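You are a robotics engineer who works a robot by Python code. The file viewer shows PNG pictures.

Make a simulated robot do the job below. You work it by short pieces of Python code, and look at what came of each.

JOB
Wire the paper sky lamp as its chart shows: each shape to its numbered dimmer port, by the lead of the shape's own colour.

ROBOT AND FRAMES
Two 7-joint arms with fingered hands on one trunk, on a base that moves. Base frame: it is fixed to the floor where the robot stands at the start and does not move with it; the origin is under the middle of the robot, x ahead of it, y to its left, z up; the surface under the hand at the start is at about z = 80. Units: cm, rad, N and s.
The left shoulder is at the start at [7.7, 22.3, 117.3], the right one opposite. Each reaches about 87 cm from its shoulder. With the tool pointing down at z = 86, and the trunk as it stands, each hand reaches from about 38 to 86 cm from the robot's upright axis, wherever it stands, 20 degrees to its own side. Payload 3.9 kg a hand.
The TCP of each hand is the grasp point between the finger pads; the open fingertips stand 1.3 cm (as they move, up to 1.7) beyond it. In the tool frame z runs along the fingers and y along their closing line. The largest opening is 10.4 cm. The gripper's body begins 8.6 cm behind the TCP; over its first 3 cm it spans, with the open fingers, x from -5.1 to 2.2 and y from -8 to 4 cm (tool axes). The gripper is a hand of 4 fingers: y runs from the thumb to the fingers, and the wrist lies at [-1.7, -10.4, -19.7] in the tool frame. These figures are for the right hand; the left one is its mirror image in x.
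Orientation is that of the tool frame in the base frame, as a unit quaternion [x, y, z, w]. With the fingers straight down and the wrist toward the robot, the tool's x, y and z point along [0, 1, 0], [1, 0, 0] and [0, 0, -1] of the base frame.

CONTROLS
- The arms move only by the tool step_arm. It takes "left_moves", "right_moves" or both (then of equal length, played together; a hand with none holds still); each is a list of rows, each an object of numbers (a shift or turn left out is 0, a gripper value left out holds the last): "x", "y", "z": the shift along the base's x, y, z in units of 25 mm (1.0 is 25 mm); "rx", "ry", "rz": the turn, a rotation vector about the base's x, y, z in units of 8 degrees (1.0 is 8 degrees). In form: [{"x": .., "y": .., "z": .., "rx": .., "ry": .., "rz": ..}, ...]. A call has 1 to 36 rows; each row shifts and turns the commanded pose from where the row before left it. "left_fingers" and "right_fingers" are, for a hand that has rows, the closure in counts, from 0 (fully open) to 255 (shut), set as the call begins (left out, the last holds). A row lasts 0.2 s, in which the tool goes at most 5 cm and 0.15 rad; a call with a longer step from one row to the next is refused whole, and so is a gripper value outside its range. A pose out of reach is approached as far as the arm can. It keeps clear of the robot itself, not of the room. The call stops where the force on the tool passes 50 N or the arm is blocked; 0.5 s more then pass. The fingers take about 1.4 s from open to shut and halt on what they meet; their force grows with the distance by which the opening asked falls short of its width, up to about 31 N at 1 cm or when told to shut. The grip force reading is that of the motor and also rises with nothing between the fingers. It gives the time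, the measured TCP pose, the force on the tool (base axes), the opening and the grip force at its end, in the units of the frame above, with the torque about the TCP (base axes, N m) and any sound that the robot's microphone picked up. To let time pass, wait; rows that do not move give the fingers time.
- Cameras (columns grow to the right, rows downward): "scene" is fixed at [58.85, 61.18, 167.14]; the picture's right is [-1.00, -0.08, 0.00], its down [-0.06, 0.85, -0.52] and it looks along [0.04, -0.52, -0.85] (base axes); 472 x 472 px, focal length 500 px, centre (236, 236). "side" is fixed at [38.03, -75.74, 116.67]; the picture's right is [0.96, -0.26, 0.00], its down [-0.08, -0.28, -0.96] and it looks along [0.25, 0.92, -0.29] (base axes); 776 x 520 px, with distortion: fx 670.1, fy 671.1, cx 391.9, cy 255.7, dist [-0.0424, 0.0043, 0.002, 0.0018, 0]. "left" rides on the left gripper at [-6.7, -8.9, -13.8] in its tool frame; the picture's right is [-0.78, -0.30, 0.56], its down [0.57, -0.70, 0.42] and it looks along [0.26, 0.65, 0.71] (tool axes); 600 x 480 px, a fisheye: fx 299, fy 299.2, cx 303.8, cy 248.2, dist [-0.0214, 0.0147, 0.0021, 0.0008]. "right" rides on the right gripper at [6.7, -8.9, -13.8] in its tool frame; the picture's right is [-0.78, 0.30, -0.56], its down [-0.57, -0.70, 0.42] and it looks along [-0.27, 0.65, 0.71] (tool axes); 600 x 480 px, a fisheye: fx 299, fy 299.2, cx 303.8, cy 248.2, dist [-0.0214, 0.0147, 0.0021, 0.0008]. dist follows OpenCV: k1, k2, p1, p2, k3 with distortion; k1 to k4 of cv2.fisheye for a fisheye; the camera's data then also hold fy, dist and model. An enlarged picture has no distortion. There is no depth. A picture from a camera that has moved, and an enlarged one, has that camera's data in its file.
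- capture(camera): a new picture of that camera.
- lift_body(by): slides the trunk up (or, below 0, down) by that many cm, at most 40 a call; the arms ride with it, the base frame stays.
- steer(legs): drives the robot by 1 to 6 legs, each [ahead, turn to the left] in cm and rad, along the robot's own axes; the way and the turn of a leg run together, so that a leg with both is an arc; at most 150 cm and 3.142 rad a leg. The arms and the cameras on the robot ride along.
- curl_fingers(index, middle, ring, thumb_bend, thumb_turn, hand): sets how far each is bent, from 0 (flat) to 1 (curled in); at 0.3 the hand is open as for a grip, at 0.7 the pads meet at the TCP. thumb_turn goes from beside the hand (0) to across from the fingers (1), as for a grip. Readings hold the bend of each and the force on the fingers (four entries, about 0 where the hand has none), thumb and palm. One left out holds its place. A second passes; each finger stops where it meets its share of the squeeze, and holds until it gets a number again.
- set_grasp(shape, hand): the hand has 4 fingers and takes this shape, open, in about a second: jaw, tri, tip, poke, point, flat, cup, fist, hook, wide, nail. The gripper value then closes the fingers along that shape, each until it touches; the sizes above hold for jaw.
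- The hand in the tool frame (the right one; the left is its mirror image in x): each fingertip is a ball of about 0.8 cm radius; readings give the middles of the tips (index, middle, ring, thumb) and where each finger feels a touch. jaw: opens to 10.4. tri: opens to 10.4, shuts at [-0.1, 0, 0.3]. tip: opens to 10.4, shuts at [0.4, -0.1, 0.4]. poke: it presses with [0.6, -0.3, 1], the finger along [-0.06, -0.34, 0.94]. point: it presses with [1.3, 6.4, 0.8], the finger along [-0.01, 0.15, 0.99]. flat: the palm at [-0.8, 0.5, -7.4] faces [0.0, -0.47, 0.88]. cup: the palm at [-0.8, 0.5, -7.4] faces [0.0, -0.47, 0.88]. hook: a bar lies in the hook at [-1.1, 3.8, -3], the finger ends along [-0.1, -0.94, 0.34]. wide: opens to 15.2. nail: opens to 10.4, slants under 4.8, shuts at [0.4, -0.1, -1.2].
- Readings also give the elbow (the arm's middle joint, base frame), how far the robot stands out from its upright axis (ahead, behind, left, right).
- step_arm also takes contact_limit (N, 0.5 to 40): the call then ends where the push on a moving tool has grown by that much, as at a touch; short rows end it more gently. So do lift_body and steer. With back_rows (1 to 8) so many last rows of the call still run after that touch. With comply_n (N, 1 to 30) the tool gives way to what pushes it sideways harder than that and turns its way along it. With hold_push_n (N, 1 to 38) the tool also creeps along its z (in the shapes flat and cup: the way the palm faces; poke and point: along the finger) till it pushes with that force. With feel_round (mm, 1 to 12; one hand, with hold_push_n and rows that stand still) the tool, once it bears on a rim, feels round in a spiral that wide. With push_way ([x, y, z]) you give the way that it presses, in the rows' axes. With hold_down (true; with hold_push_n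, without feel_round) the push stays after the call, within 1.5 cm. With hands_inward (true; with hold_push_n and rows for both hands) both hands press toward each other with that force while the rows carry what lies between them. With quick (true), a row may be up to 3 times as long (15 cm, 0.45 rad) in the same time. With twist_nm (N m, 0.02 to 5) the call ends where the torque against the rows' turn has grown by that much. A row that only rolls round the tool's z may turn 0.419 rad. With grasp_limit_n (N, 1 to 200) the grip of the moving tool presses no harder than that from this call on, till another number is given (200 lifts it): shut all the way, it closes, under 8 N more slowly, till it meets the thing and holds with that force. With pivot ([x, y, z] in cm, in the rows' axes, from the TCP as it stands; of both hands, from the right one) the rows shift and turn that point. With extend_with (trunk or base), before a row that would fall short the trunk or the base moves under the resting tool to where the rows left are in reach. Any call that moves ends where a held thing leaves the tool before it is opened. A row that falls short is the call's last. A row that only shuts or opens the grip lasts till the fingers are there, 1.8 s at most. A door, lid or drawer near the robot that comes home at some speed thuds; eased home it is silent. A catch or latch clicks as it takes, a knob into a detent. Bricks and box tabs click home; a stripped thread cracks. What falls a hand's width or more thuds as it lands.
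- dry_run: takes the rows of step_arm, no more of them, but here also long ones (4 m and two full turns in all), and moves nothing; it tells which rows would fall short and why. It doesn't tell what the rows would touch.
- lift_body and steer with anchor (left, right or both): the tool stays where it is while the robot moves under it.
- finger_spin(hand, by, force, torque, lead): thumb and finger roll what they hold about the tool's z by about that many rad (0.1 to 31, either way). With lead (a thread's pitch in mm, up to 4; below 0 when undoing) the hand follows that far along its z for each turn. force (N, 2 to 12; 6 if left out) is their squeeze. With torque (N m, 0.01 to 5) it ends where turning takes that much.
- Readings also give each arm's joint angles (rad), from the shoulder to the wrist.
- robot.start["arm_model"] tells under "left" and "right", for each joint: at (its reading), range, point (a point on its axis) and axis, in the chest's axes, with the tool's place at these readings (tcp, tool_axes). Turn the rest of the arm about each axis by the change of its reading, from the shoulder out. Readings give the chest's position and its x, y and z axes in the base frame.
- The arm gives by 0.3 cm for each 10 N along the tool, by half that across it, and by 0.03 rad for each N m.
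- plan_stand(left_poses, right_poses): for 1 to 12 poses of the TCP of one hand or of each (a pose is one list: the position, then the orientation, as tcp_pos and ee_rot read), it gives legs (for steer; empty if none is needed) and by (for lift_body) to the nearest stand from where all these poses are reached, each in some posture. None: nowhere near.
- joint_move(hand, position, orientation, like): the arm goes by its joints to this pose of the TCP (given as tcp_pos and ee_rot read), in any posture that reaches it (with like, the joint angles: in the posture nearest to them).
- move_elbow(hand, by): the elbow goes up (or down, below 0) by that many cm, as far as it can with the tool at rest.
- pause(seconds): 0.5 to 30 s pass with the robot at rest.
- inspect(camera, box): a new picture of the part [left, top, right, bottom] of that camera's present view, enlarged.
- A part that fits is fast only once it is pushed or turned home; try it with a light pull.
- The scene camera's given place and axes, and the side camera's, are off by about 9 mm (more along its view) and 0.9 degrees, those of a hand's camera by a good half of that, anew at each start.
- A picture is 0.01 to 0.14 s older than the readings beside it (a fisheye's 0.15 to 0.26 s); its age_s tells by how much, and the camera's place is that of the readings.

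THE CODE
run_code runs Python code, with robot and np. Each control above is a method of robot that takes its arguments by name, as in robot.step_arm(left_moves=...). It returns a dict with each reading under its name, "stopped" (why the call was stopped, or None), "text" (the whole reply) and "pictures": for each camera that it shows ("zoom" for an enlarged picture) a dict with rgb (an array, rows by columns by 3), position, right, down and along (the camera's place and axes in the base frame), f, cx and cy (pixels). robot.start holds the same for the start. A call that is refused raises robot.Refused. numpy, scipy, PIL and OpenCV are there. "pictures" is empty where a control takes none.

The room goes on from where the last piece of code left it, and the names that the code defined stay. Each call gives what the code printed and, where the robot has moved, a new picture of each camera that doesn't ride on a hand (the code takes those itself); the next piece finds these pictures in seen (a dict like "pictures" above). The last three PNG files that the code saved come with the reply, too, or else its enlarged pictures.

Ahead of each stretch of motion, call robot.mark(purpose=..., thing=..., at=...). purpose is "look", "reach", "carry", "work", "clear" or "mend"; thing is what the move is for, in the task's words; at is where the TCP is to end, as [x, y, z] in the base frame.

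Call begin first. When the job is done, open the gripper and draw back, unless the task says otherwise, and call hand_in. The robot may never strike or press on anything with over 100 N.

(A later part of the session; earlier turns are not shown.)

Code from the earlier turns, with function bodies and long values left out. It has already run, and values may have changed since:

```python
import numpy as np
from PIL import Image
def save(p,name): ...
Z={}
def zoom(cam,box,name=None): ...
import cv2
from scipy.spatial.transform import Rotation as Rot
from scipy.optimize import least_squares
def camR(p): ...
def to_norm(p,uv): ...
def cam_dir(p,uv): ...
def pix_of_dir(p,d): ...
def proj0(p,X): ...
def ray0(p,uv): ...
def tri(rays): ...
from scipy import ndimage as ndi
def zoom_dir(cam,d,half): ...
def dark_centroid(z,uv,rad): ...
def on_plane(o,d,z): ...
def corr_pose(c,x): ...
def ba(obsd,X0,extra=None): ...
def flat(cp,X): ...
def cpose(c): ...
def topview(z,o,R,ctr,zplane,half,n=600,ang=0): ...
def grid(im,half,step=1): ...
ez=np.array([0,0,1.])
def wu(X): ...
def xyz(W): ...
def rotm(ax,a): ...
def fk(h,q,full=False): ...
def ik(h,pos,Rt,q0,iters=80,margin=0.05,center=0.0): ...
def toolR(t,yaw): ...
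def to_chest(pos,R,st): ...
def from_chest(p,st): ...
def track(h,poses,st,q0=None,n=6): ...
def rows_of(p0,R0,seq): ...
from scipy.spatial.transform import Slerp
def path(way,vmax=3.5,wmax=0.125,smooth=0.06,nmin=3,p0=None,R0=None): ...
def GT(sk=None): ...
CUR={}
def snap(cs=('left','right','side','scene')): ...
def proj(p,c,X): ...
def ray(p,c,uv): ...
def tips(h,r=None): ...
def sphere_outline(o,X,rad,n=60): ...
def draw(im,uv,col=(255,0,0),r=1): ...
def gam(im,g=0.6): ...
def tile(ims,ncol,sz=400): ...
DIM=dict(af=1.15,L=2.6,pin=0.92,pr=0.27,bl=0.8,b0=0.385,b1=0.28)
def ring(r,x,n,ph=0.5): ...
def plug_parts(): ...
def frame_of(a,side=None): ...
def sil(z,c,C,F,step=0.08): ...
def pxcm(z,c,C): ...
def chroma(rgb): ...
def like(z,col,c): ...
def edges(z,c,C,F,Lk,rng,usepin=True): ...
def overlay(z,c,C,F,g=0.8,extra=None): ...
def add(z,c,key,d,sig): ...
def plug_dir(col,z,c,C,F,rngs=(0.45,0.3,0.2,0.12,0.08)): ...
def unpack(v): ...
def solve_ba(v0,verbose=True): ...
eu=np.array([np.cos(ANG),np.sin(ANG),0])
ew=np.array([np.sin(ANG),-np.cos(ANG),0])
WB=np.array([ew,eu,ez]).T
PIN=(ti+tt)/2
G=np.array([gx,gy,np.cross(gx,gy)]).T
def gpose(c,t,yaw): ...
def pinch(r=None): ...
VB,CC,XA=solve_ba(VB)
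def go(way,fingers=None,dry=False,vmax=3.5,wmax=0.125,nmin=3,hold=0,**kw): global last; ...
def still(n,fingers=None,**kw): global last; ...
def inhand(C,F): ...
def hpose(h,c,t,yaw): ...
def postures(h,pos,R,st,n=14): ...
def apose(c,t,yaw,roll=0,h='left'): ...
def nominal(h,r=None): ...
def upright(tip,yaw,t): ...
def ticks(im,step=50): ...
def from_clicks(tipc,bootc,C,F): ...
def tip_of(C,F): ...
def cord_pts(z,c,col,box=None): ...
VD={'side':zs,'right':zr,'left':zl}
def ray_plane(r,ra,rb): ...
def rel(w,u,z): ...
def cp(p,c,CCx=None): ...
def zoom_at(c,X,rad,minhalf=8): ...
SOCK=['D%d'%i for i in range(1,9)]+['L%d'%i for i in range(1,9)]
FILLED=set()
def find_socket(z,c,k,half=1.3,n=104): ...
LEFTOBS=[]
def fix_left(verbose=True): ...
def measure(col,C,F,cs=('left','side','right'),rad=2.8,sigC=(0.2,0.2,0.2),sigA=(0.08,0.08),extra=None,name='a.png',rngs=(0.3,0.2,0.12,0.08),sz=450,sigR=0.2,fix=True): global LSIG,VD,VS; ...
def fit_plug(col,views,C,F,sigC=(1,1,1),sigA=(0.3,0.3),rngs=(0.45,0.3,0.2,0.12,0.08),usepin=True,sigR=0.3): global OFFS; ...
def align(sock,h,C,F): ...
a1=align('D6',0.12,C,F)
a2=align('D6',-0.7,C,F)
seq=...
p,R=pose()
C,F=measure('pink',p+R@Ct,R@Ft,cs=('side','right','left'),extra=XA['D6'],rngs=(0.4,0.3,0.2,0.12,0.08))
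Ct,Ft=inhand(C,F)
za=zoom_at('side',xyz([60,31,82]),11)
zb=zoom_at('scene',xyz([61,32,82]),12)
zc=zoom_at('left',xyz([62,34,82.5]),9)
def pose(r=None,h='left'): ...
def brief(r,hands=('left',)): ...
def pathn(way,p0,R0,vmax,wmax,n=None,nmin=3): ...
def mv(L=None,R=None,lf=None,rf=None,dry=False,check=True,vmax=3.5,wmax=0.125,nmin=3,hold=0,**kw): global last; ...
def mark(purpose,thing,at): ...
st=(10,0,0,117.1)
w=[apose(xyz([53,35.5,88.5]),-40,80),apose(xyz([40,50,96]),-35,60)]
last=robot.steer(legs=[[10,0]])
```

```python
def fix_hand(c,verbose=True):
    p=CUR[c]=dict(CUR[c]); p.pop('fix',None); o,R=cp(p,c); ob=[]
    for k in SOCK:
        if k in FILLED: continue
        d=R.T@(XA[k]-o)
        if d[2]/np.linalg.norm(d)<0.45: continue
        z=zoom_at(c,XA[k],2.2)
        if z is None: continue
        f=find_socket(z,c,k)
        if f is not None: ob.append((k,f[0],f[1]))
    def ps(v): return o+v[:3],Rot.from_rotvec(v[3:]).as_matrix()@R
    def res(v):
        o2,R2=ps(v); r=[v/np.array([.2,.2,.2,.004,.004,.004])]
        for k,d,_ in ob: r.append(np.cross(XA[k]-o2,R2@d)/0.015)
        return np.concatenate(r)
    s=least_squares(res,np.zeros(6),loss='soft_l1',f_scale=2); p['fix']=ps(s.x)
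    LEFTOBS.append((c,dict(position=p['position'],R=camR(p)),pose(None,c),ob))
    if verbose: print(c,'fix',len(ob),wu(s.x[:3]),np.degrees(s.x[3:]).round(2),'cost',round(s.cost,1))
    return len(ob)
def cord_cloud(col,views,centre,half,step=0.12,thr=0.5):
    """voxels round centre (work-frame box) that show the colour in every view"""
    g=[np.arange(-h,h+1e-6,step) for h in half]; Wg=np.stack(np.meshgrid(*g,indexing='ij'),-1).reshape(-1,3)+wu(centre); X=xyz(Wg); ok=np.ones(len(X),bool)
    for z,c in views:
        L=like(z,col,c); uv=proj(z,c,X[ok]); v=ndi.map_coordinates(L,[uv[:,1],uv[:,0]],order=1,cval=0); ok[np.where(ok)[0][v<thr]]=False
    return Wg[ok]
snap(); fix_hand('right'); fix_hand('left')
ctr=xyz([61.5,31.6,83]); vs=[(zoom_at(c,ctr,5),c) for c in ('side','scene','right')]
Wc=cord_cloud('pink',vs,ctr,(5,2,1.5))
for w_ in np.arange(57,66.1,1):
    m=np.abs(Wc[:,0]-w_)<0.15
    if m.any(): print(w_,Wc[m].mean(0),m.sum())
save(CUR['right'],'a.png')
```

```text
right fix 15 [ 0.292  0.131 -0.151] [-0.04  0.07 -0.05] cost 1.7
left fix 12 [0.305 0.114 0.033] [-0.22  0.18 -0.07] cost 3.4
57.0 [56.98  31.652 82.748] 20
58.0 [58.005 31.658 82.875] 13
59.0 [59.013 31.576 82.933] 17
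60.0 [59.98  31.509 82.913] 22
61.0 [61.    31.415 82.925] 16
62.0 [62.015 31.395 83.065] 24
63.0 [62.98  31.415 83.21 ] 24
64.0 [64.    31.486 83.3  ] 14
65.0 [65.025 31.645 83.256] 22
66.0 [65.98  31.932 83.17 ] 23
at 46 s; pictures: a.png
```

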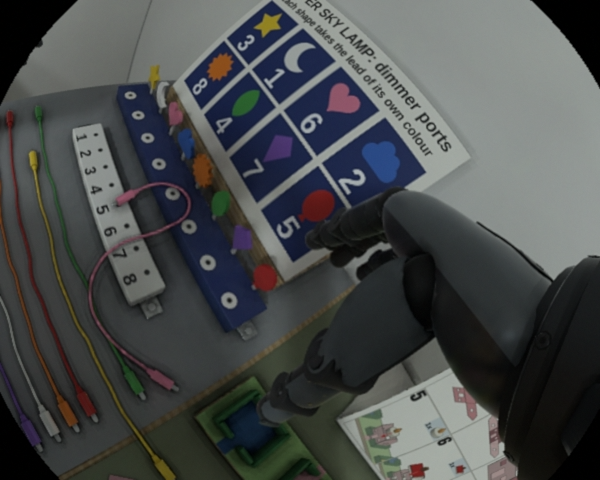

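```python
BIAS=xyz([0.25,0.1,0.05])
def hp(h,W,t,yaw,roll=0):
    return apose(xyz(W)-BIAS,t,yaw,roll,h)
tgt=hp('right',[62.3,31.4,81.9],25,90)
mark('reach','pink lead, cord',tgt[0])
last=robot.set_grasp(shape='tip',hand='right')
mv(R=[hp('right',[60.5,29,90],22,80),hp('right',[62.3,31.4,85.5],25,90)],rf=185)
mv(R=[tgt],vmax=1.2,contact_limit=4)
mv(R=[pose(None,'right')],rf=255,grasp_limit_n=4,nmin=2,check=False)
print(last['right_fingertips'])
snap()
Image.fromarray(tile([gam(zoom_at(c,xyz([62,31.4,83]),5)['rgb'],0.75) for c in ('side','right','left')],3,450)).save('a.png')
```

```text
t 49.2 stopped None
   R [62.57 31.32 85.61] F [-0.3  0.1  0.1] w 2.89 grip 0.1 ff [0.0, 0.0, 0.0, 0.1, 0.0, 0.0] touch None q [ 0.62  0.3  -0.32  1.49  1.01 -1.46 -0.05] elb [46. -5. 96.]
t 51.1 stopped stopped in row 4 (right hand): the force on the tool changed by as much as was asked; the commanded pose now lies on the row's line, as far along as the tool got
   R [62.4  31.23 83.39] F [-1.1  1.   1.3] w 2.89 grip 0.0 ff [0.1, 0.0, 0.0, 0.0, 0.0, 1.8] touch None q [ 0.6   0.29 -0.34  1.46  0.99 -1.42 -0.08] elb [46. -5. 96.]
   off right [-0.148 -0.03   1.356]
t 53.2 stopped None
   R [62.61 31.19 83.49] F [-1.2  2.   1.6] w 0.03 grip 3.8 ff [0.0, 0.0, 0.0, 0.1, 0.0, 3.0] touch None q [ 0.6   0.29 -0.34  1.46  0.99 -1.42 -0.09] elb [46. -5. 96.]
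[[0.67, 0.12, 0.33], [-1.12, -0.23, -4.79], [-3.01, -0.71, -5.63], [-0.1, -0.41, 0.34]]
at 53 s; pictures: scene, side, a.png
```

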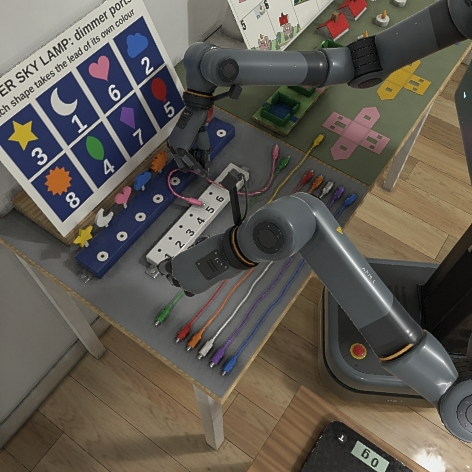

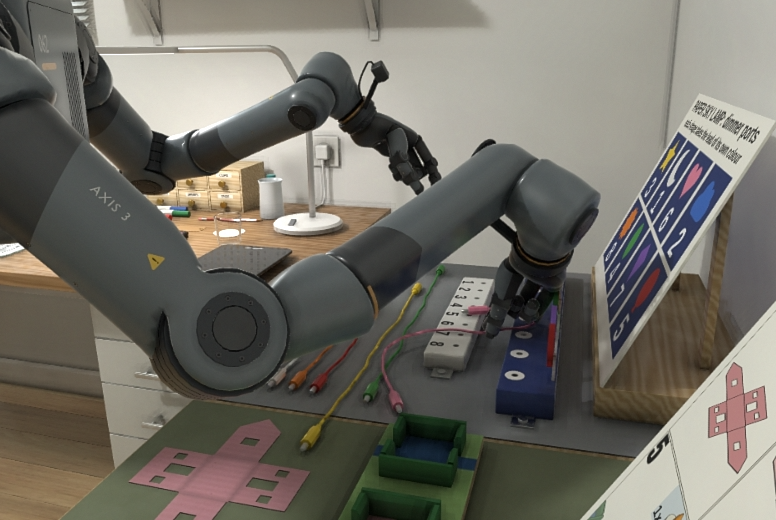

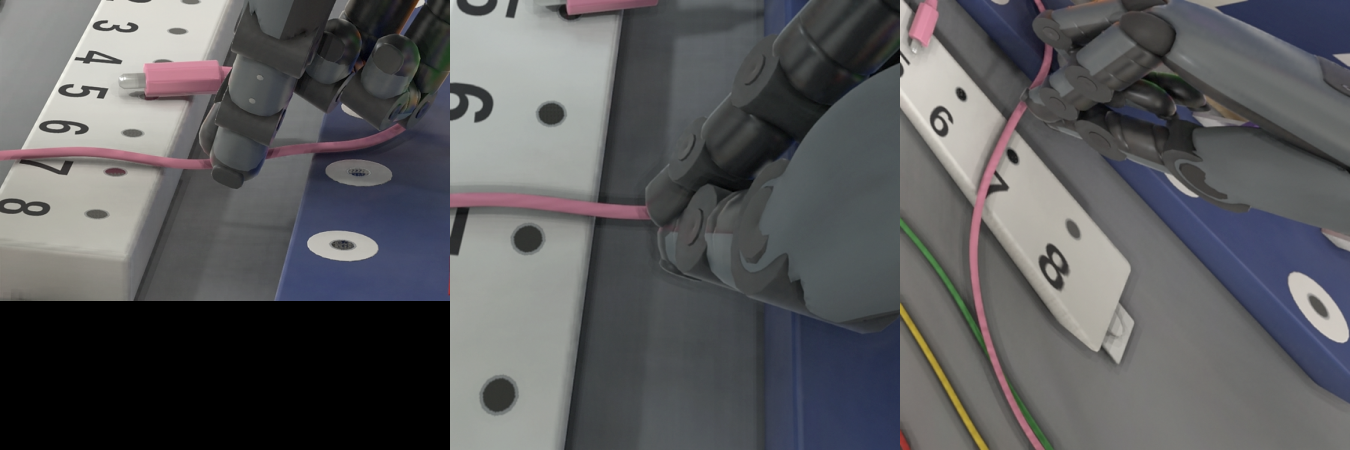

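```python
tgt=hp('right',[62.3,31.4,81.9],-22,90)
print('hand axis',wu(tgt[1][:,2]),'camera',wu(tgt[0]+tgt[1]@np.array([6.7,-8.9,-13.8])))
mark('mend','pink lead, cord',tgt[0])
mv(R=[hp('right',[62.2,31.4,83.8],12,90),hp('right',[62.3,31.4,83.6],-22,90)],rf=195,wmax=0.11)
r=mv(R=[tgt],vmax=0.8,contact_limit=4)
if r['stopped'] is None: mv(R=[pose(None,'right')],rf=255,grasp_limit_n=4,nmin=2,check=False)
print(last['right_fingertips'])
snap()
Image.fromarray(tile([gam(zoom_at(c,xyz([62,31.4,83]),5)['rgb'],0.75) for c in ('side','right','left')],3,450)).save('a.png')
z=zoom('side',[520,225,600,425]); Image.fromarray(np.hstack([Z['sideC']['rgb'][:,250:520],z['rgb'][:,250:520]])).save('b.png')
```

```text
hand axis [ 0.374  0.042 -0.926] camera [48.977 23.947 91.543]
t 55.6 stopped None
   R [62.27 31.17 83.99] F [ 0.7 -0.2  0.1] w 2.38 grip 0.0 ff [0.0, 0.0, 0.0, 0.0, 0.1, 0.1] touch None q [ 0.34  0.36 -0.66  1.86  0.16 -1.08 -0.  ] elb [ 41. -11.  92.]
t 57.0 stopped None
   R [62.23 31.41 82.44] F [-0.6 -0.1  0.8] w 2.38 grip 0.0 ff [0.0, 0.0, 0.0, 0.0, 0.0, 0.1] touch None q [ 0.33  0.36 -0.68  1.82  0.13 -1.04  0.  ] elb [ 40. -11.  92.]
t 58.9 stopped None
   R [62.24 31.41 82.45] F [-0.1  0.1  0.1] w 0.0 grip 3.9 ff [0.0, 0.1, 0.0, 0.1, 0.1, 0.0] touch None q [ 0.33  0.36 -0.68  1.82  0.13 -1.04  0.  ] elb [ 40. -11.  92.]
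[[0.77, 0.27, 0.44], [-1.09, -0.28, -4.81], [-2.96, -0.68, -5.52], [-0.07, -0.49, 0.28]]
at 59 s; pictures: scene, side, a.png, b.png
```

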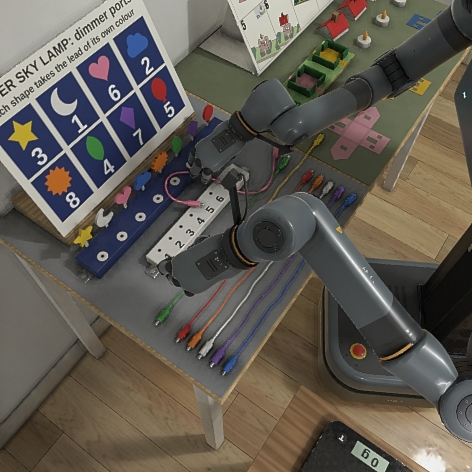

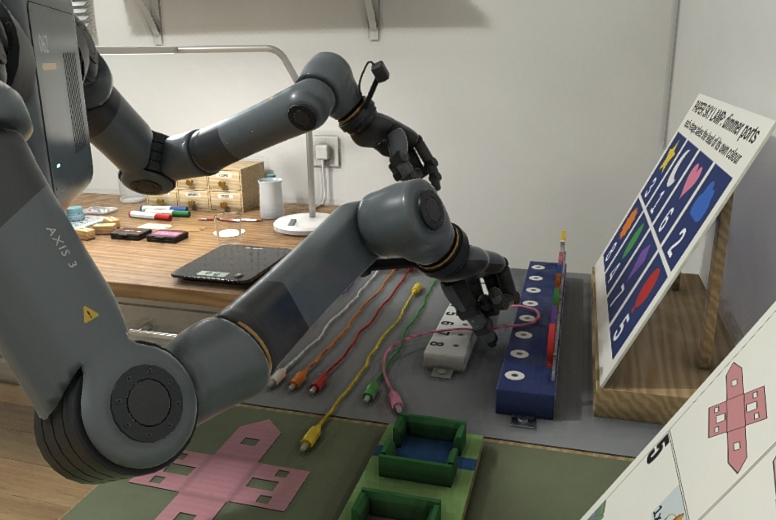

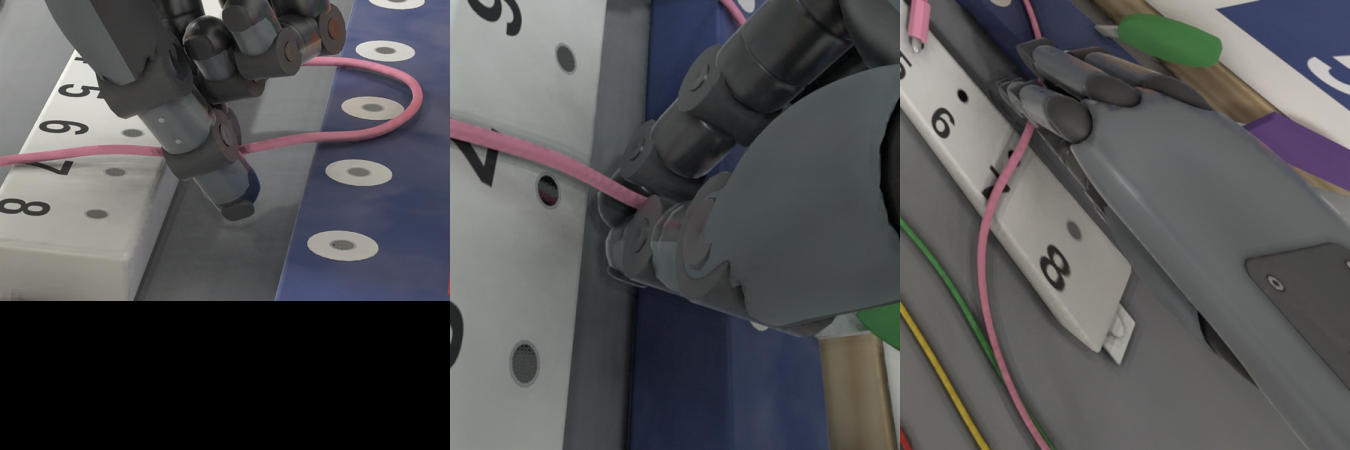

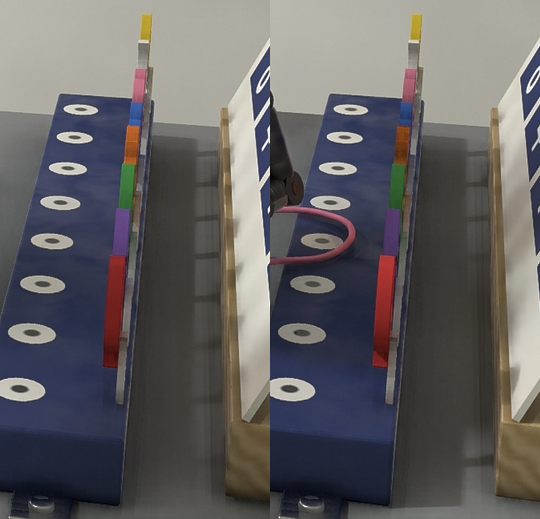

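```python
w=[hp('right',[61,30.5,93],-22,90),hp('right',[57.5,31,103],-25,85),hp('right',[58,33,111],-28,80)]
mark('carry','pink lead',w[-1][0])
mv(R=w,vmax=2.2,hold=3)
snap()
Image.fromarray(ticks(zoom_at('side',xyz([58,33,97]),19)['rgb'])).save('a.png'); save(CUR['left'],'b.png'); save(CUR['right'],'c.png')
```

```text
t 62.9 stopped None
   R [ 57.83  32.79 111.45] F [ 0.2 -0.  -0.4] w 0.0 grip 3.7 ff [0.1, 0.0, 0.1, 0.0, 0.1, 0.0] touch None q [ 0.88  0.22 -0.58  2.05  0.16 -1.84  0.17] elb [ 48.   1. 101.]
at 63 s; pictures: scene, side, a.png, b.png, c.png
```

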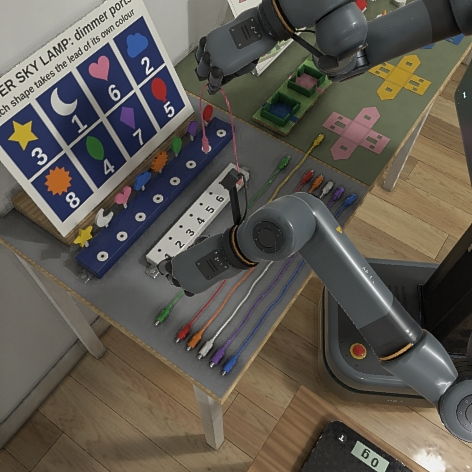

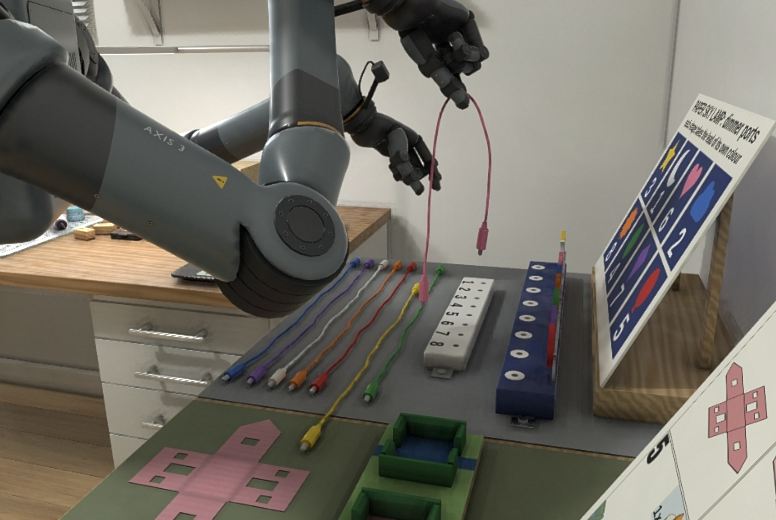

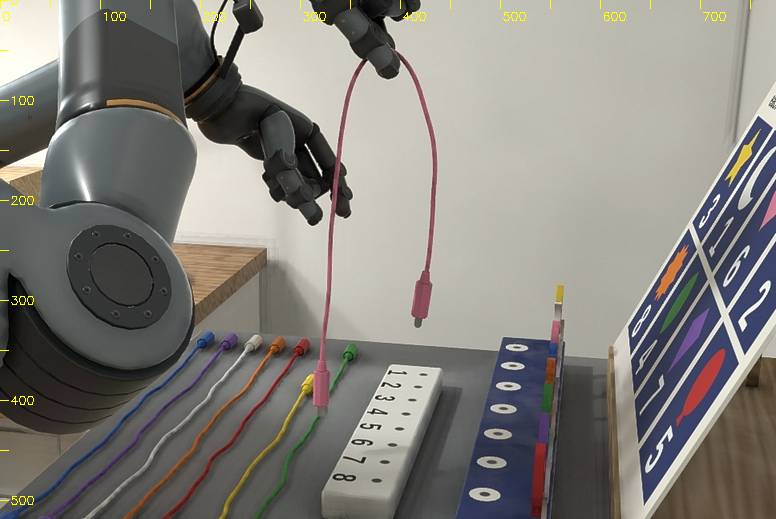

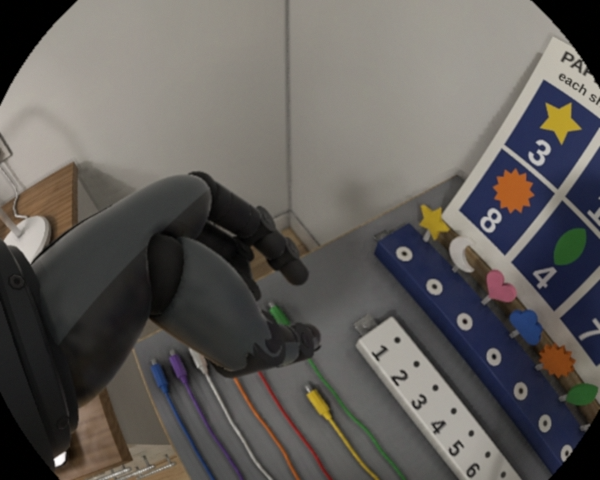

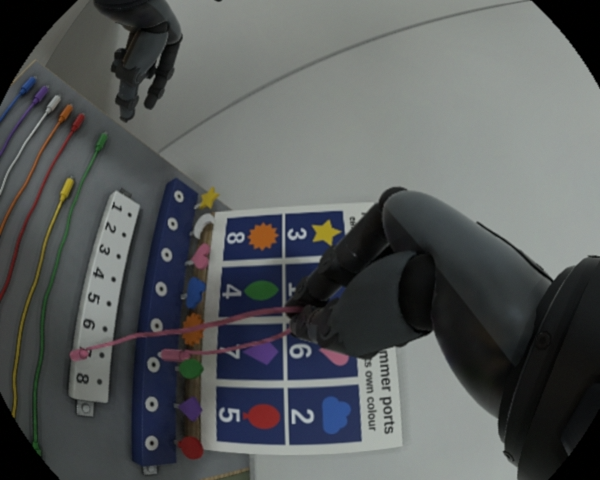

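```python
def blobs(z,c,col,X):
    sc=pxcm(z,c,X); m=(like(z,col,c)>0.45).astype(np.uint8); r=max(1,int(round(0.33*sc)))
    m=cv2.morphologyEx(m,cv2.MORPH_OPEN,cv2.getStructuringElement(cv2.MORPH_ELLIPSE,(2*r+1,2*r+1)))
    n,lab,st,cen=cv2.connectedComponentsWithStats(m)
    return [cen[i] for i in range(1,n) if 0.5<st[i,4]/sc**2<7]
def find_plugs(col,X,rad,cs=('side','scene','right')):
    vs=[(zoom_at(c,X,rad),c) for c in cs]; vs=[v for v in vs if v[0] is not None]
    RS=[[ray(z,c,b) for b in blobs(z,c,col,X)] for z,c in vs]; cand=[]
    for i in range(len(vs)):
        for j in range(i+1,len(vs)):
            for a in RS[i]:
                for b in RS[j]:
                    P,e=tri([a,b])
                    if max(e)<0.35 and np.linalg.norm(P-X)<rad*1.5 and 80.2<P[2]:
                        rr=[a,b]+[r for k in range(len(vs)) if k not in(i,j) for r in RS[k] if np.linalg.norm(np.cross(P-r[0],r[1]))<0.6]
                        P=tri(rr)[0]
                        if all(np.linalg.norm(P-q)>1 for q,_ in cand): cand.append((P,len(rr)))
    return cand
def measure(col,C,F,cs=('left','side','right'),rad=2.8,sigC=(0.2,0.2,0.2),sigA=(0.08,0.08),extra=None,name='a.png',rngs=(0.3,0.2,0.12,0.08),sz=400,sigR=0.2,fresh=True,quiet=False):
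    global VS,VD,HS
    if fresh:
        snap(cs); HS={c:(0.04 if fix_hand(c,False)>=3 else 0.2) for c in cs if c in('left','right')}
    vs=[(zoom_at(c,C+0.5*F[:,0],rad),c) for c in cs]; vs=[v for v in vs if v[0] is not None]
    C,F,info,E=fit_plug(col,vs,C,F,sigC=sigC,sigA=sigA,rngs=rngs,sigR=sigR)
    if not quiet: print('plug',wu(C),'axis',wu(F[:,0]),info)
    if name: Image.fromarray(tile([overlay(z,c,C+o,F,0.7,extra) for (z,c),o in zip(vs,OFFS)],len(vs),sz if len(vs)<4 else 340)).save(name)
    VS=vs; VD={c:z for z,c in vs}
    return C,F
HS={}
def fit_plug(col,views,C,F,sigC=(1,1,1),sigA=(0.3,0.3),rngs=(0.45,0.3,0.2,0.12,0.08),usepin=True,sigR=0.3):
    C0=np.array(C,float);F0=F.copy(); n=len(views); v=np.zeros(6+3*n)
    def ps(v,i=None):
        C=C0+F0@v[:3]
        if i is not None: C=C+v[6+3*i:9+3*i]
        return C,F0@Rot.from_rotvec([0,v[3],v[4]]).as_matrix()@rotm(np.array([1.,0,0]),v[5])
    sg=np.r_[sigC,sigA,sigR,np.concatenate([[HS.get(c,0.03)]*3 for z,c in views])]
    Ls=[like(z,col,c) for z,c in views]
    for rng in rngs:
        E=[edges(z,c,*ps(v,i),Ls[i],rng,usepin) for i,(z,c) in enumerate(views)]
        def res(v):
            r=[v/sg]
            for i,((z,c),(M,N,Q,sc)) in enumerate(zip(views,E)):
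                if len(M):
                    C,F=ps(v,i); e=((proj(z,c,C+M@F.T)-Q)*N).sum(1)/sc/max(0.025,rng/4)
                    r.append(np.sign(e)*np.sqrt(np.log1p(e*e)))
            return np.concatenate(r)
        s=least_squares(res,v); v=s.x
    C,F=ps(v); info=[]
    global OFFS; OFFS=[v[6+3*i:9+3*i] for i in range(n)]
    for i,((z,c),e) in enumerate(zip(views,E)):
        Ci,_=ps(v,i)
        info.append((c,len(e[0]),round(float(np.median(np.abs(((proj(z,c,Ci+e[0]@F.T)-e[2])*e[1]).sum(1)/e[3]))),3) if len(e[0]) else None,round(float(np.linalg.norm(OFFS[i])),2)))
    return C,F,info,E
for i in range(4):
    snap(); fix_hand('right',False)
    print(last['time_s'],[(wu(P).round(2),n) for P,n in find_plugs('pink',xyz([57,32,91]),9)])
    if i<3: last=robot.pause(seconds=0.5)
save(zoom_at('side',xyz([57,32,91]),9),'a.png')
```

```text
62.9 [(array([60.42, 33.02, 94.51]), 3), (array([54.25, 32.02, 87.55]), 2), (array([ 56.29,  38.24, 102.55]), 2)]
65.6 [(array([60.36, 33.09, 94.5 ]), 3), (array([54.34, 32.2 , 87.49]), 2)]
66.1 [(array([60.31, 33.13, 94.48]), 3), (array([54.41, 32.31, 87.46]), 2)]
66.6 [(array([60.28, 33.16, 94.46]), 3), (array([54.47, 32.37, 87.43]), 2)]
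at 67 s; pictures: scene, side, a.png
```

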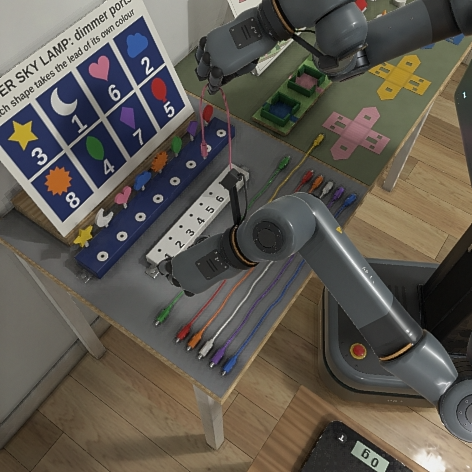

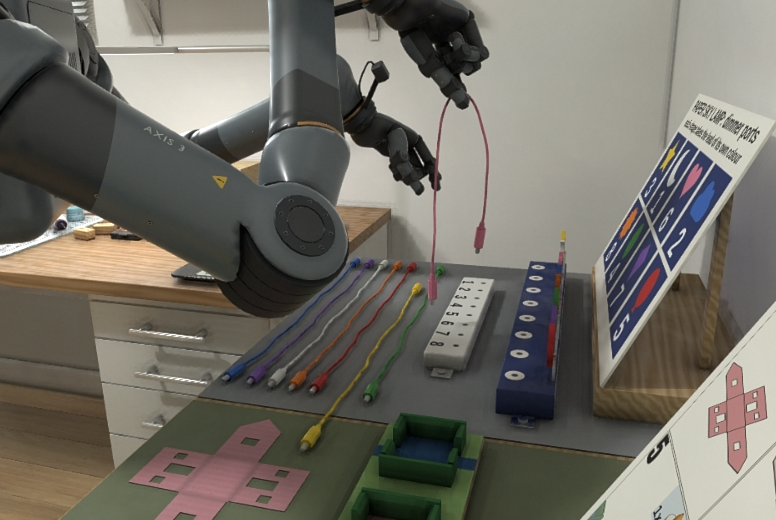

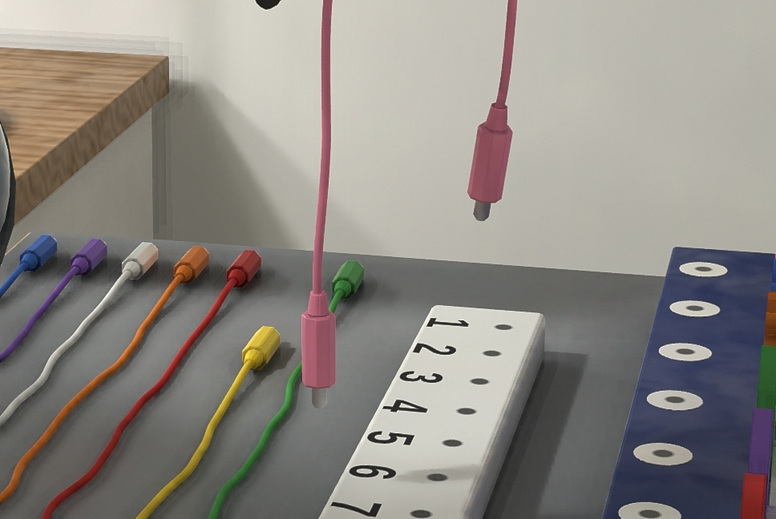

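```python
def zdir(yaw): return WB@rotm(ez,np.radians(yaw))@np.array([0,-1.,0])
def catch_pose(C,F,t,yaw,back=0,up=0.35,deep=0.0):
    """pinch on the hanging plug's axis, 'up' above its middle; hand turned with the plug"""
    a=F[:,0]; ax=np.cross(-ez,a); Q=rotm(ax,np.arctan2(np.linalg.norm(ax),-a[2])) if np.linalg.norm(ax)>1e-6 else np.eye(3)
    R=Q@toolR(t,yaw)@G.T
    c=C-a*up+Q@zdir(yaw)*(deep-back)-BIAS
    return c-R@PIN,R
Cb=xyz([54.5,32.4,87.43]); Fb=frame_of(-ez,eu)
C,F=measure('pink',Cb,Fb,cs=('side','scene','right'),sigC=(.4,.4,.4),sigA=(.15,.15),sigR=0.5,name=None)
w=catch_pose(C,F,-32,70,back=2.6)
mark('reach','pink lead, lower hanging plug',catch_pose(C,F,-32,70)[0])
mv(L=[hp('left',[49,39,90],-32,68),w],hold=2)
C,F=measure('pink',C,F,cs=('side','left','right'),sigC=(.4,.4,.4),sigA=(.15,.15),sigR=0.5,rad=3.5,rngs=(0.45,0.3,0.2,0.12,0.08))
print('flat normal (yaw of plug y)',np.degrees(np.arctan2(wu(F[:,1])[1],wu(F[:,1])[0]))%45)
```

```text
plug [54.514 32.379 87.341] axis [ 0.022  0.011 -1.   ] [('side', 108, 0.004, 0.02), ('scene', 0, None, 0.0), ('right', 69, 0.016, 0.04)]
t 68.8 stopped None
   L [51.4  33.39 87.73] F [ 0.3 -0.1 -0.2] w 2.76 grip 0.1 ff [0.0, 0.1, 0.0, 0.0, 0.0, 0.2] touch None q [ 0.39  0.43 -0.98  2.08 -0.19 -1.75  2.22] elb [10. 42. 93.]
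plug [54.704 32.518 87.338] axis [ 0.025  0.026 -0.999] [('side', 106, 0.007, 0.03), ('left', 72, 0.011, 0.02), ('right', 68, 0.015, 0.03)]
flat normal (yaw of plug y) 8.768971815139196
at 69 s; pictures: scene, side, a.png
```

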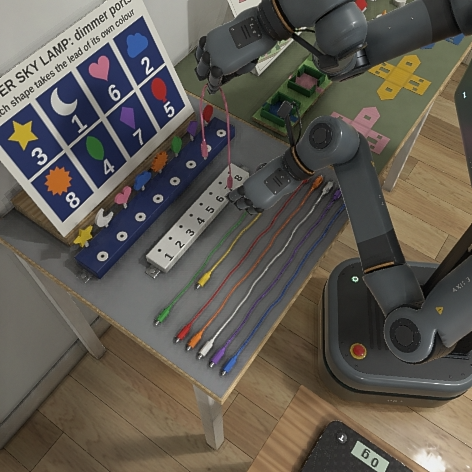

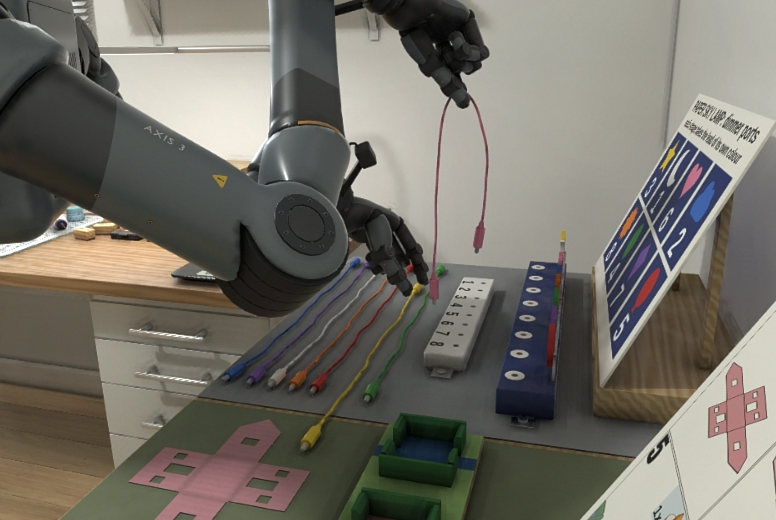

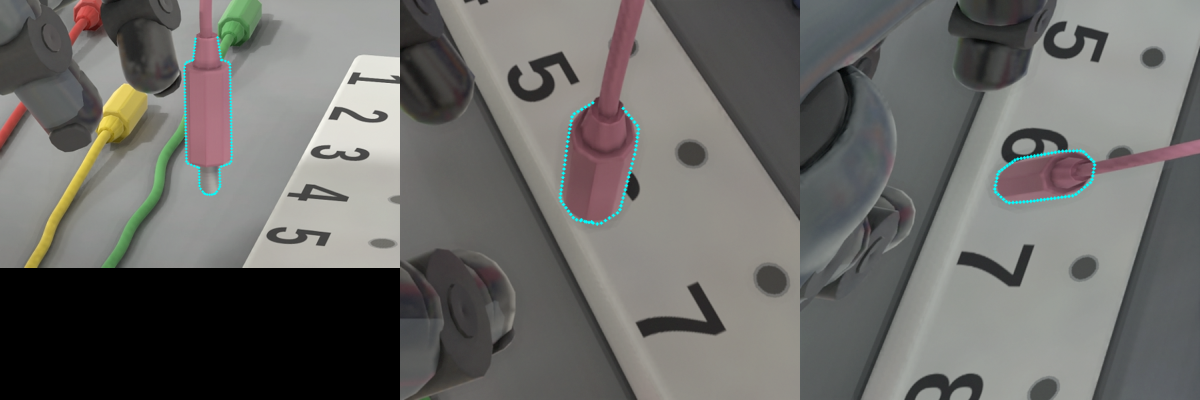

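```python
ims=[]
for c,X,rad in (('side',pinch()+BIAS+[0,0,0.3],3.2),('right',pinch()+BIAS,3.2),('left',C,1.6)):
    z=zoom_at(c,X,rad); im=gam(z['rgb'],0.6)
    for T,rr in zip(tips('left')[[0,3]],(0.7,0.8)): draw(im,proj(z,c,sphere_outline(cp(z,c)[0],T+BIAS,rr)),r=2)
    if c=='left': draw(im,proj(z,c,C+plug_parts()[0]@F.T),(0,255,255),3)
    ims.append(im)
Image.fromarray(tile(ims,3,500)).save('a.png')
print(last['left_fingertips']); fix_hand('left'); fix_hand('right')
```

```text
[[-0.91, 2.01, 0.48], [1.12, -0.39, -4.58], [3.08, -0.74, -5.37], [0.05, -2.2, 0.25]]
left fix 14 [ 0.25   0.061 -0.014] [-0.12  0.06  0.01] cost 1.2
right fix 14 [ 0.063  0.083 -0.008] [-0.11  0.07 -0.05] cost 0.6
at 69 s; pictures: a.png
```

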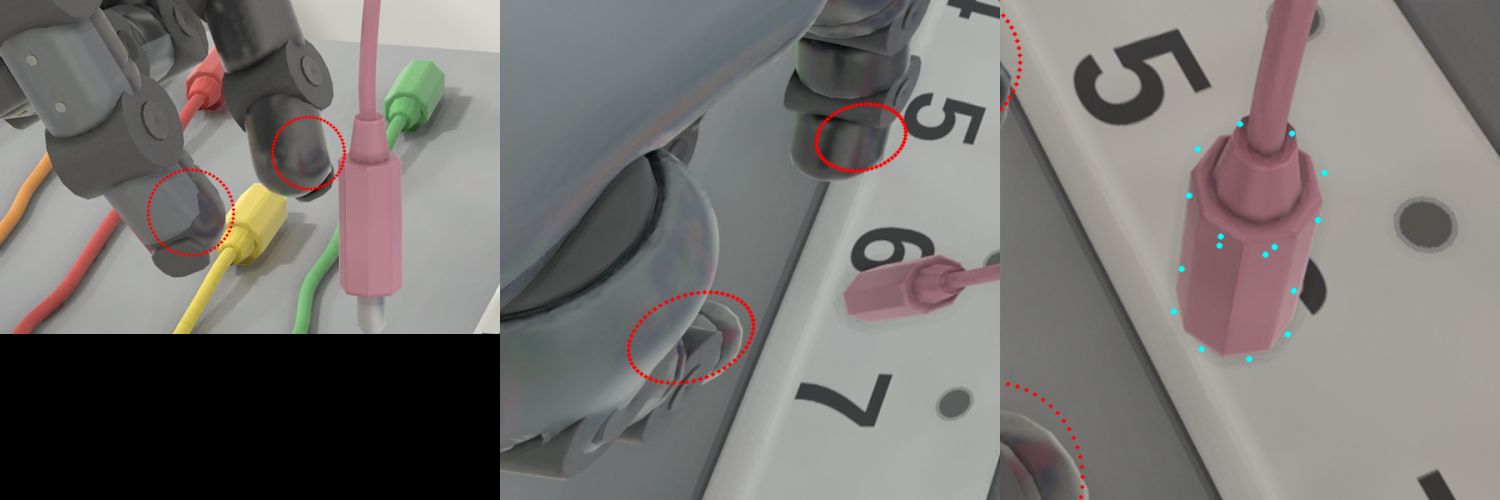

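```python
BIAS=xyz([-0.03,0.0,-0.1])
def roll_of(col,C,F,views,verbose=True):
    """returns F turned about its axis so that its y is a flat's normal"""
    tot=0; ph=np.radians(np.arange(0,360,1.5)); xs=np.linspace(-1.0,1.0,21); out=[]
    for (z,c),off in zip(views,OFFS):
        o,_=cp(z,c); N=np.outer(np.cos(ph),F[:,1])+np.outer(np.sin(ph),F[:,2]); d=o-C; d=d-F[:,0]*(d@F[:,0]); s=np.linalg.norm(d)/np.linalg.norm(o-C); d/=np.linalg.norm(d)
        X=C+off+0.6*N[None]+xs[:,None,None]*F[:,0]; uv=proj(z,c,X.reshape(-1,3))
        g=cv2.GaussianBlur(z['rgb'].astype(np.float32).mean(2),(0,0),0.8); I=ndi.map_coordinates(g,[uv[:,1],uv[:,0]],order=1).reshape(len(xs),-1)
        Lk=ndi.map_coordinates(like(z,col,c),[uv[:,1],uv[:,0]],order=1).reshape(len(xs),-1)
        D=(np.roll(I,-2,1)-np.roll(I,2,1))/(I+10); ok=(np.minimum(np.roll(Lk,-4,1),np.roll(Lk,4,1))>0.5)
        e=np.abs(np.median(D*ok,0))*(N@d>0.6); a=(e**2*np.exp(8j*ph)).sum(); tot+=a*s
        out.append((c,round(float((np.degrees(np.angle(a))/8+22.5)%45),1),round(float(abs(a)/max((e**2).sum(),1e-12)),2),round(float(abs(a)),3)))
    r=np.angle(tot)/8+np.pi/8; r=(r+np.pi/8)%(np.pi/4)-np.pi/8
    F2=F@rotm(np.array([1.,0,0]),r)
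    if verbose: print('roll',out,'-> turn',np.degrees(r).round(1))
    return F2
def flat_yaw(F,want):
    y=wu(F[:,1]); a=np.degrees(np.arctan2(y[1],y[0])); return a+45*np.round((want-a)/45)
F=roll_of('pink',C,F,VS); print(flat_yaw(F,70))
z=zoom_at('side',C,1.8); im=gam(z['rgb'],1.3); draw(im,proj(z,'side',C+plug_parts()[0]@F.T),(0,255,255),3)
z=zoom_at('left',C,1.6); im2=gam(z['rgb'],1.3); draw(im2,proj(z,'left',C+plug_parts()[0]@F.T),(0,255,255),3)
Image.fromarray(tile([im,im2],2,600)).save('a.png')
```

```text
roll [('side', 24.5, 0.96, 0.065), ('left', 24.8, 0.94, 0.248), ('right', 24.2, 0.93, 0.204)] -> turn -20.5
74.2366694088175
at 69 s; pictures: a.png
```

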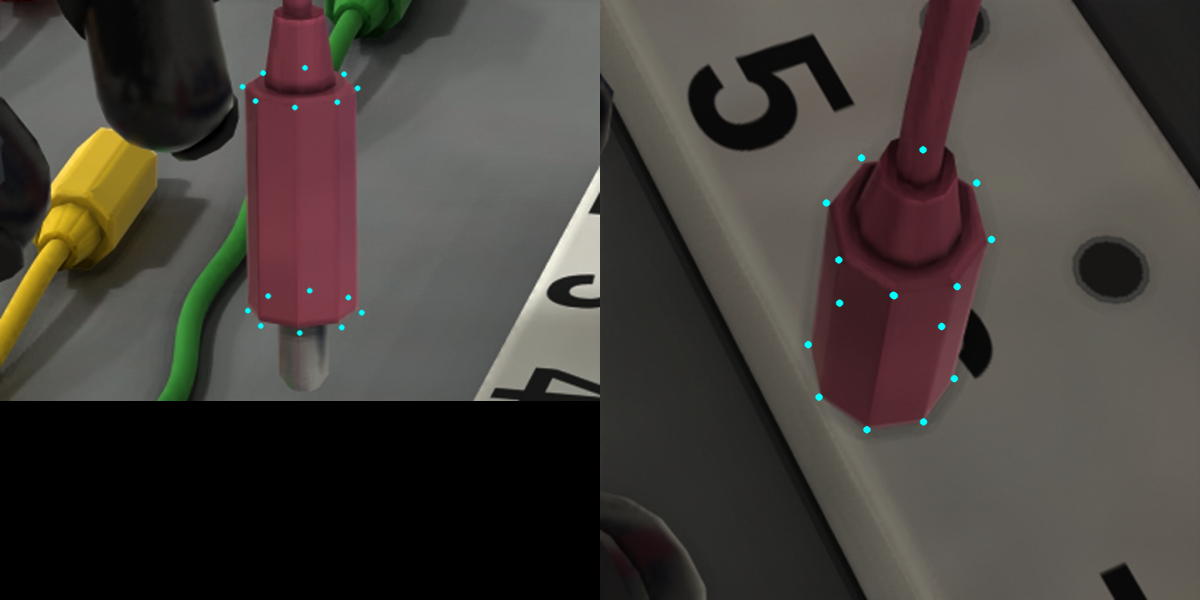

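```python
DIM['af']=1.11
yaw=flat_yaw(F,70)
mv(L=[catch_pose(C+0.08*ew+0.04*eu,F,-32,yaw)],vmax=1.2,hold=2,lf=200)
C,F=measure('pink',C,F,cs=('side','left','right'),sigC=(.3,.3,.3),sigA=(.08,.08),sigR=0.03,rad=2.8); F=roll_of('pink',C,F,VS); print(flat_yaw(F,70))
def centring(C,F):
    p,R=pose(); m=p+R@PIN+BIAS; y=R@G[:,1]; a=F[:,0]; o=np.cross(y,a); o=o*np.sign(o@R[:,2]); d=C-m
    print('   plug from pinch: outward %.2f, toward index %.2f, down %.2f; skew %.1f tilt %.1f'%(d@o,d@y,d@a,np.degrees(np.arcsin(a@y)),np.degrees(np.arcsin(a@R@G[:,2]))))
    return d@o,d@y
centring(C,F)
ims=[]
for c in ('side','right','left'):
    z=zoom_at(c,C,2.8); im=gam(z['rgb'],0.6)
    for T,rr in zip(tips('left')[[0,3]],(0.7,0.8)): draw(im,proj(z,c,sphere_outline(cp(z,c)[0],T+BIAS,rr)),r=2)
    ims.append(im)
Image.fromarray(tile(ims,3,450)).save('b.png')
```

```text
t 70.3 stopped None
   L [54.32 32.48 87.98] F [ 0.2  0.1 -0.3] w 2.12 grip 0.1 ff [0.0, 0.0, 0.0, 0.1, 0.0, 0.0] touch None q [ 0.47  0.33 -0.99  1.94 -0.2  -1.79  2.29] elb [14. 41. 93.]
plug [54.766 32.524 87.337] axis [ 0.019  0.021 -1.   ] [('side', 80, 0.007, 0.02), ('left', 57, 0.004, 0.02), ('right', 26, 0.008, 0.03)]
roll [('side', 44.0, 0.91, 0.019), ('left', 44.7, 0.93, 0.175), ('right', 22.5, 0.0, 0.0)] -> turn -0.4
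74.50350816141547
   plug from pinch: outward -0.09, toward index 0.12, down 0.44; skew -0.2 tilt 57.6
at 70 s; pictures: scene, side, a.png, b.png
```

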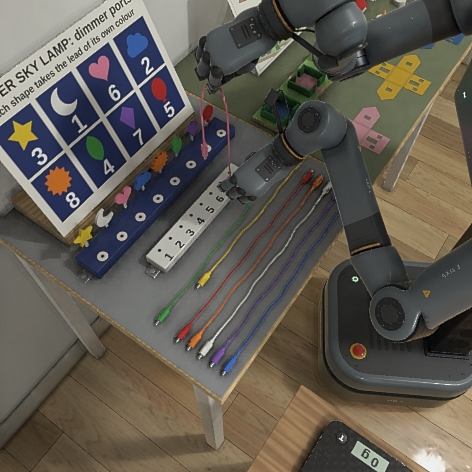

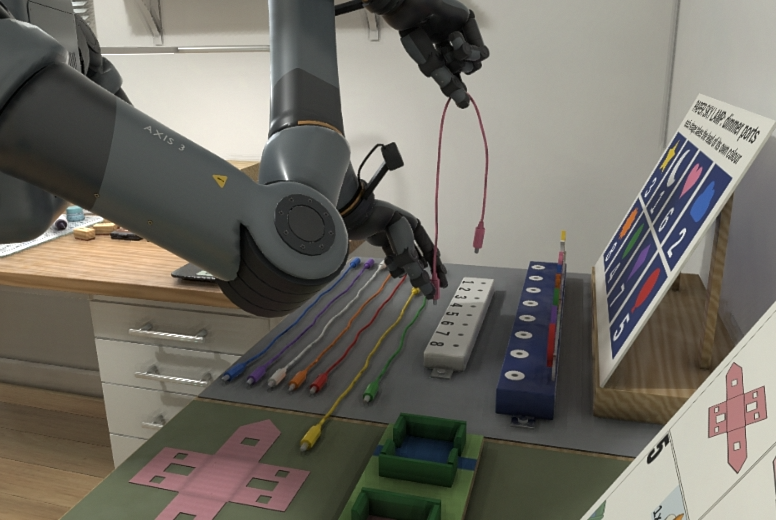

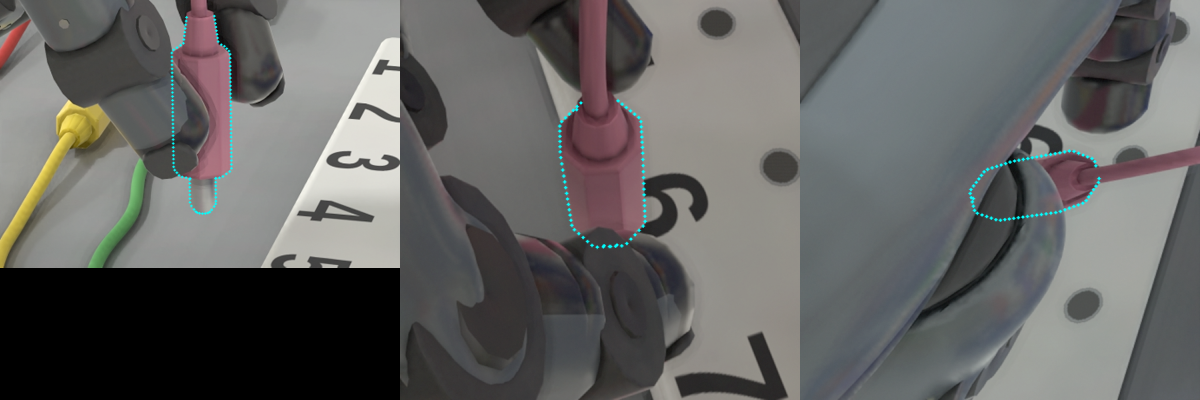

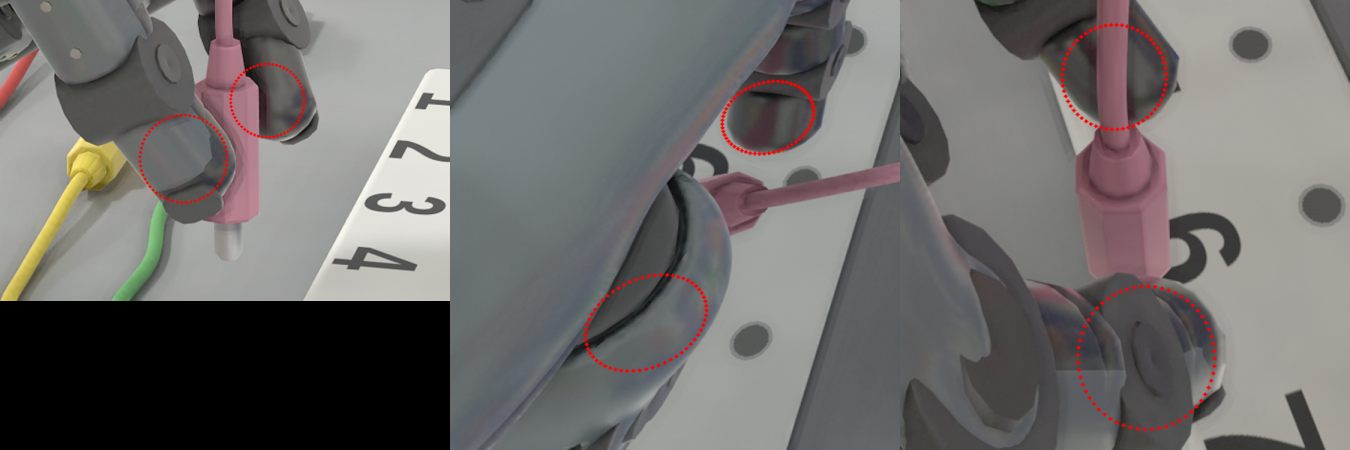

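```python
p,R=pose(); o,Rc=cp(CUR['left'],'left')
PINC=Rc.T@(C-0.4*F[:,0]+0.17*zdir(yaw)-0.08*R@G[:,1]-o); print(PINC)
def centring(C,F):
    p,R=pose(); o,Rc=cp(CUR['left'],'left'); m=o+Rc@PINC; y=R@G[:,1]; a=F[:,0]; ow=np.cross(y,a); ow=ow*np.sign(ow@R[:,2]); d=C-m
    print('   plug from pinch: outward %.2f, toward index %.2f, down %.2f; skew %.1f tilt %.1f'%(d@ow,d@y,d@a,np.degrees(np.arcsin(a@y)),np.degrees(np.arcsin(a@R@G[:,2]))),'| bias',wu(m-p-R@PIN).round(2))
    return m-p-R@PIN
centring(C,F)
mv(L=[(p-0.13*zdir(yaw),R)],lf=255,grasp_limit_n=12,nmin=2,hold=2,check=False)
C,F=measure('pink',C,F,cs=('side','left','right'),sigC=(.2,.2,.2),sigA=(.08,.08),sigR=0.03,rad=2.8); F=roll_of('pink',C,F,VS); print(flat_yaw(F,70)); centring(C,F); print(last['left_fingertips'])
```

```text
[-0.111  3.406 17.324]
   plug from pinch: outward -0.17, toward index 0.08, down 0.40; skew -0.2 tilt 57.6 | bias [ 0.06  0.01 -0.14]
t 72.4 stopped None
   L [54.12 32.63 87.84] F [-0.1  0.1  0.1] w 0.5 grip 12.1 ff [11.8, 0.0, 0.0, 0.2, 11.7, 0.0] touch [[-0.53, 0.47, 0.37], None, None, [-0.06, -0.66, 0.27]] q [ 0.46  0.33 -0.99  1.95 -0.2  -1.79  2.29] elb [14. 41. 93.]
plug [54.606 32.385 87.351] axis [ 0.033  0.07  -0.997] [('side', 71, 0.008, 0.01), ('left', 34, 0.013, 0.02), ('right', 22, 0.016, 0.03)]
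roll [('side', 6.4, 0.96, 0.046), ('left', 22.5, 0.0, 0.0), ('right', 22.5, 0.0, 0.0)] -> turn 6.4
66.55331133870693
   plug from pinch: outward -0.22, toward index -0.02, down 0.34; skew 2.7 tilt 57.5 | bias [ 0.18 -0.19 -0.04]
[[-0.63, 0.77, 0.35], [1.07, -0.26, -5.62], [2.95, -0.49, -6.29], [0.11, -1.18, 0.15]]
at 72 s; pictures: scene, side, a.png
```

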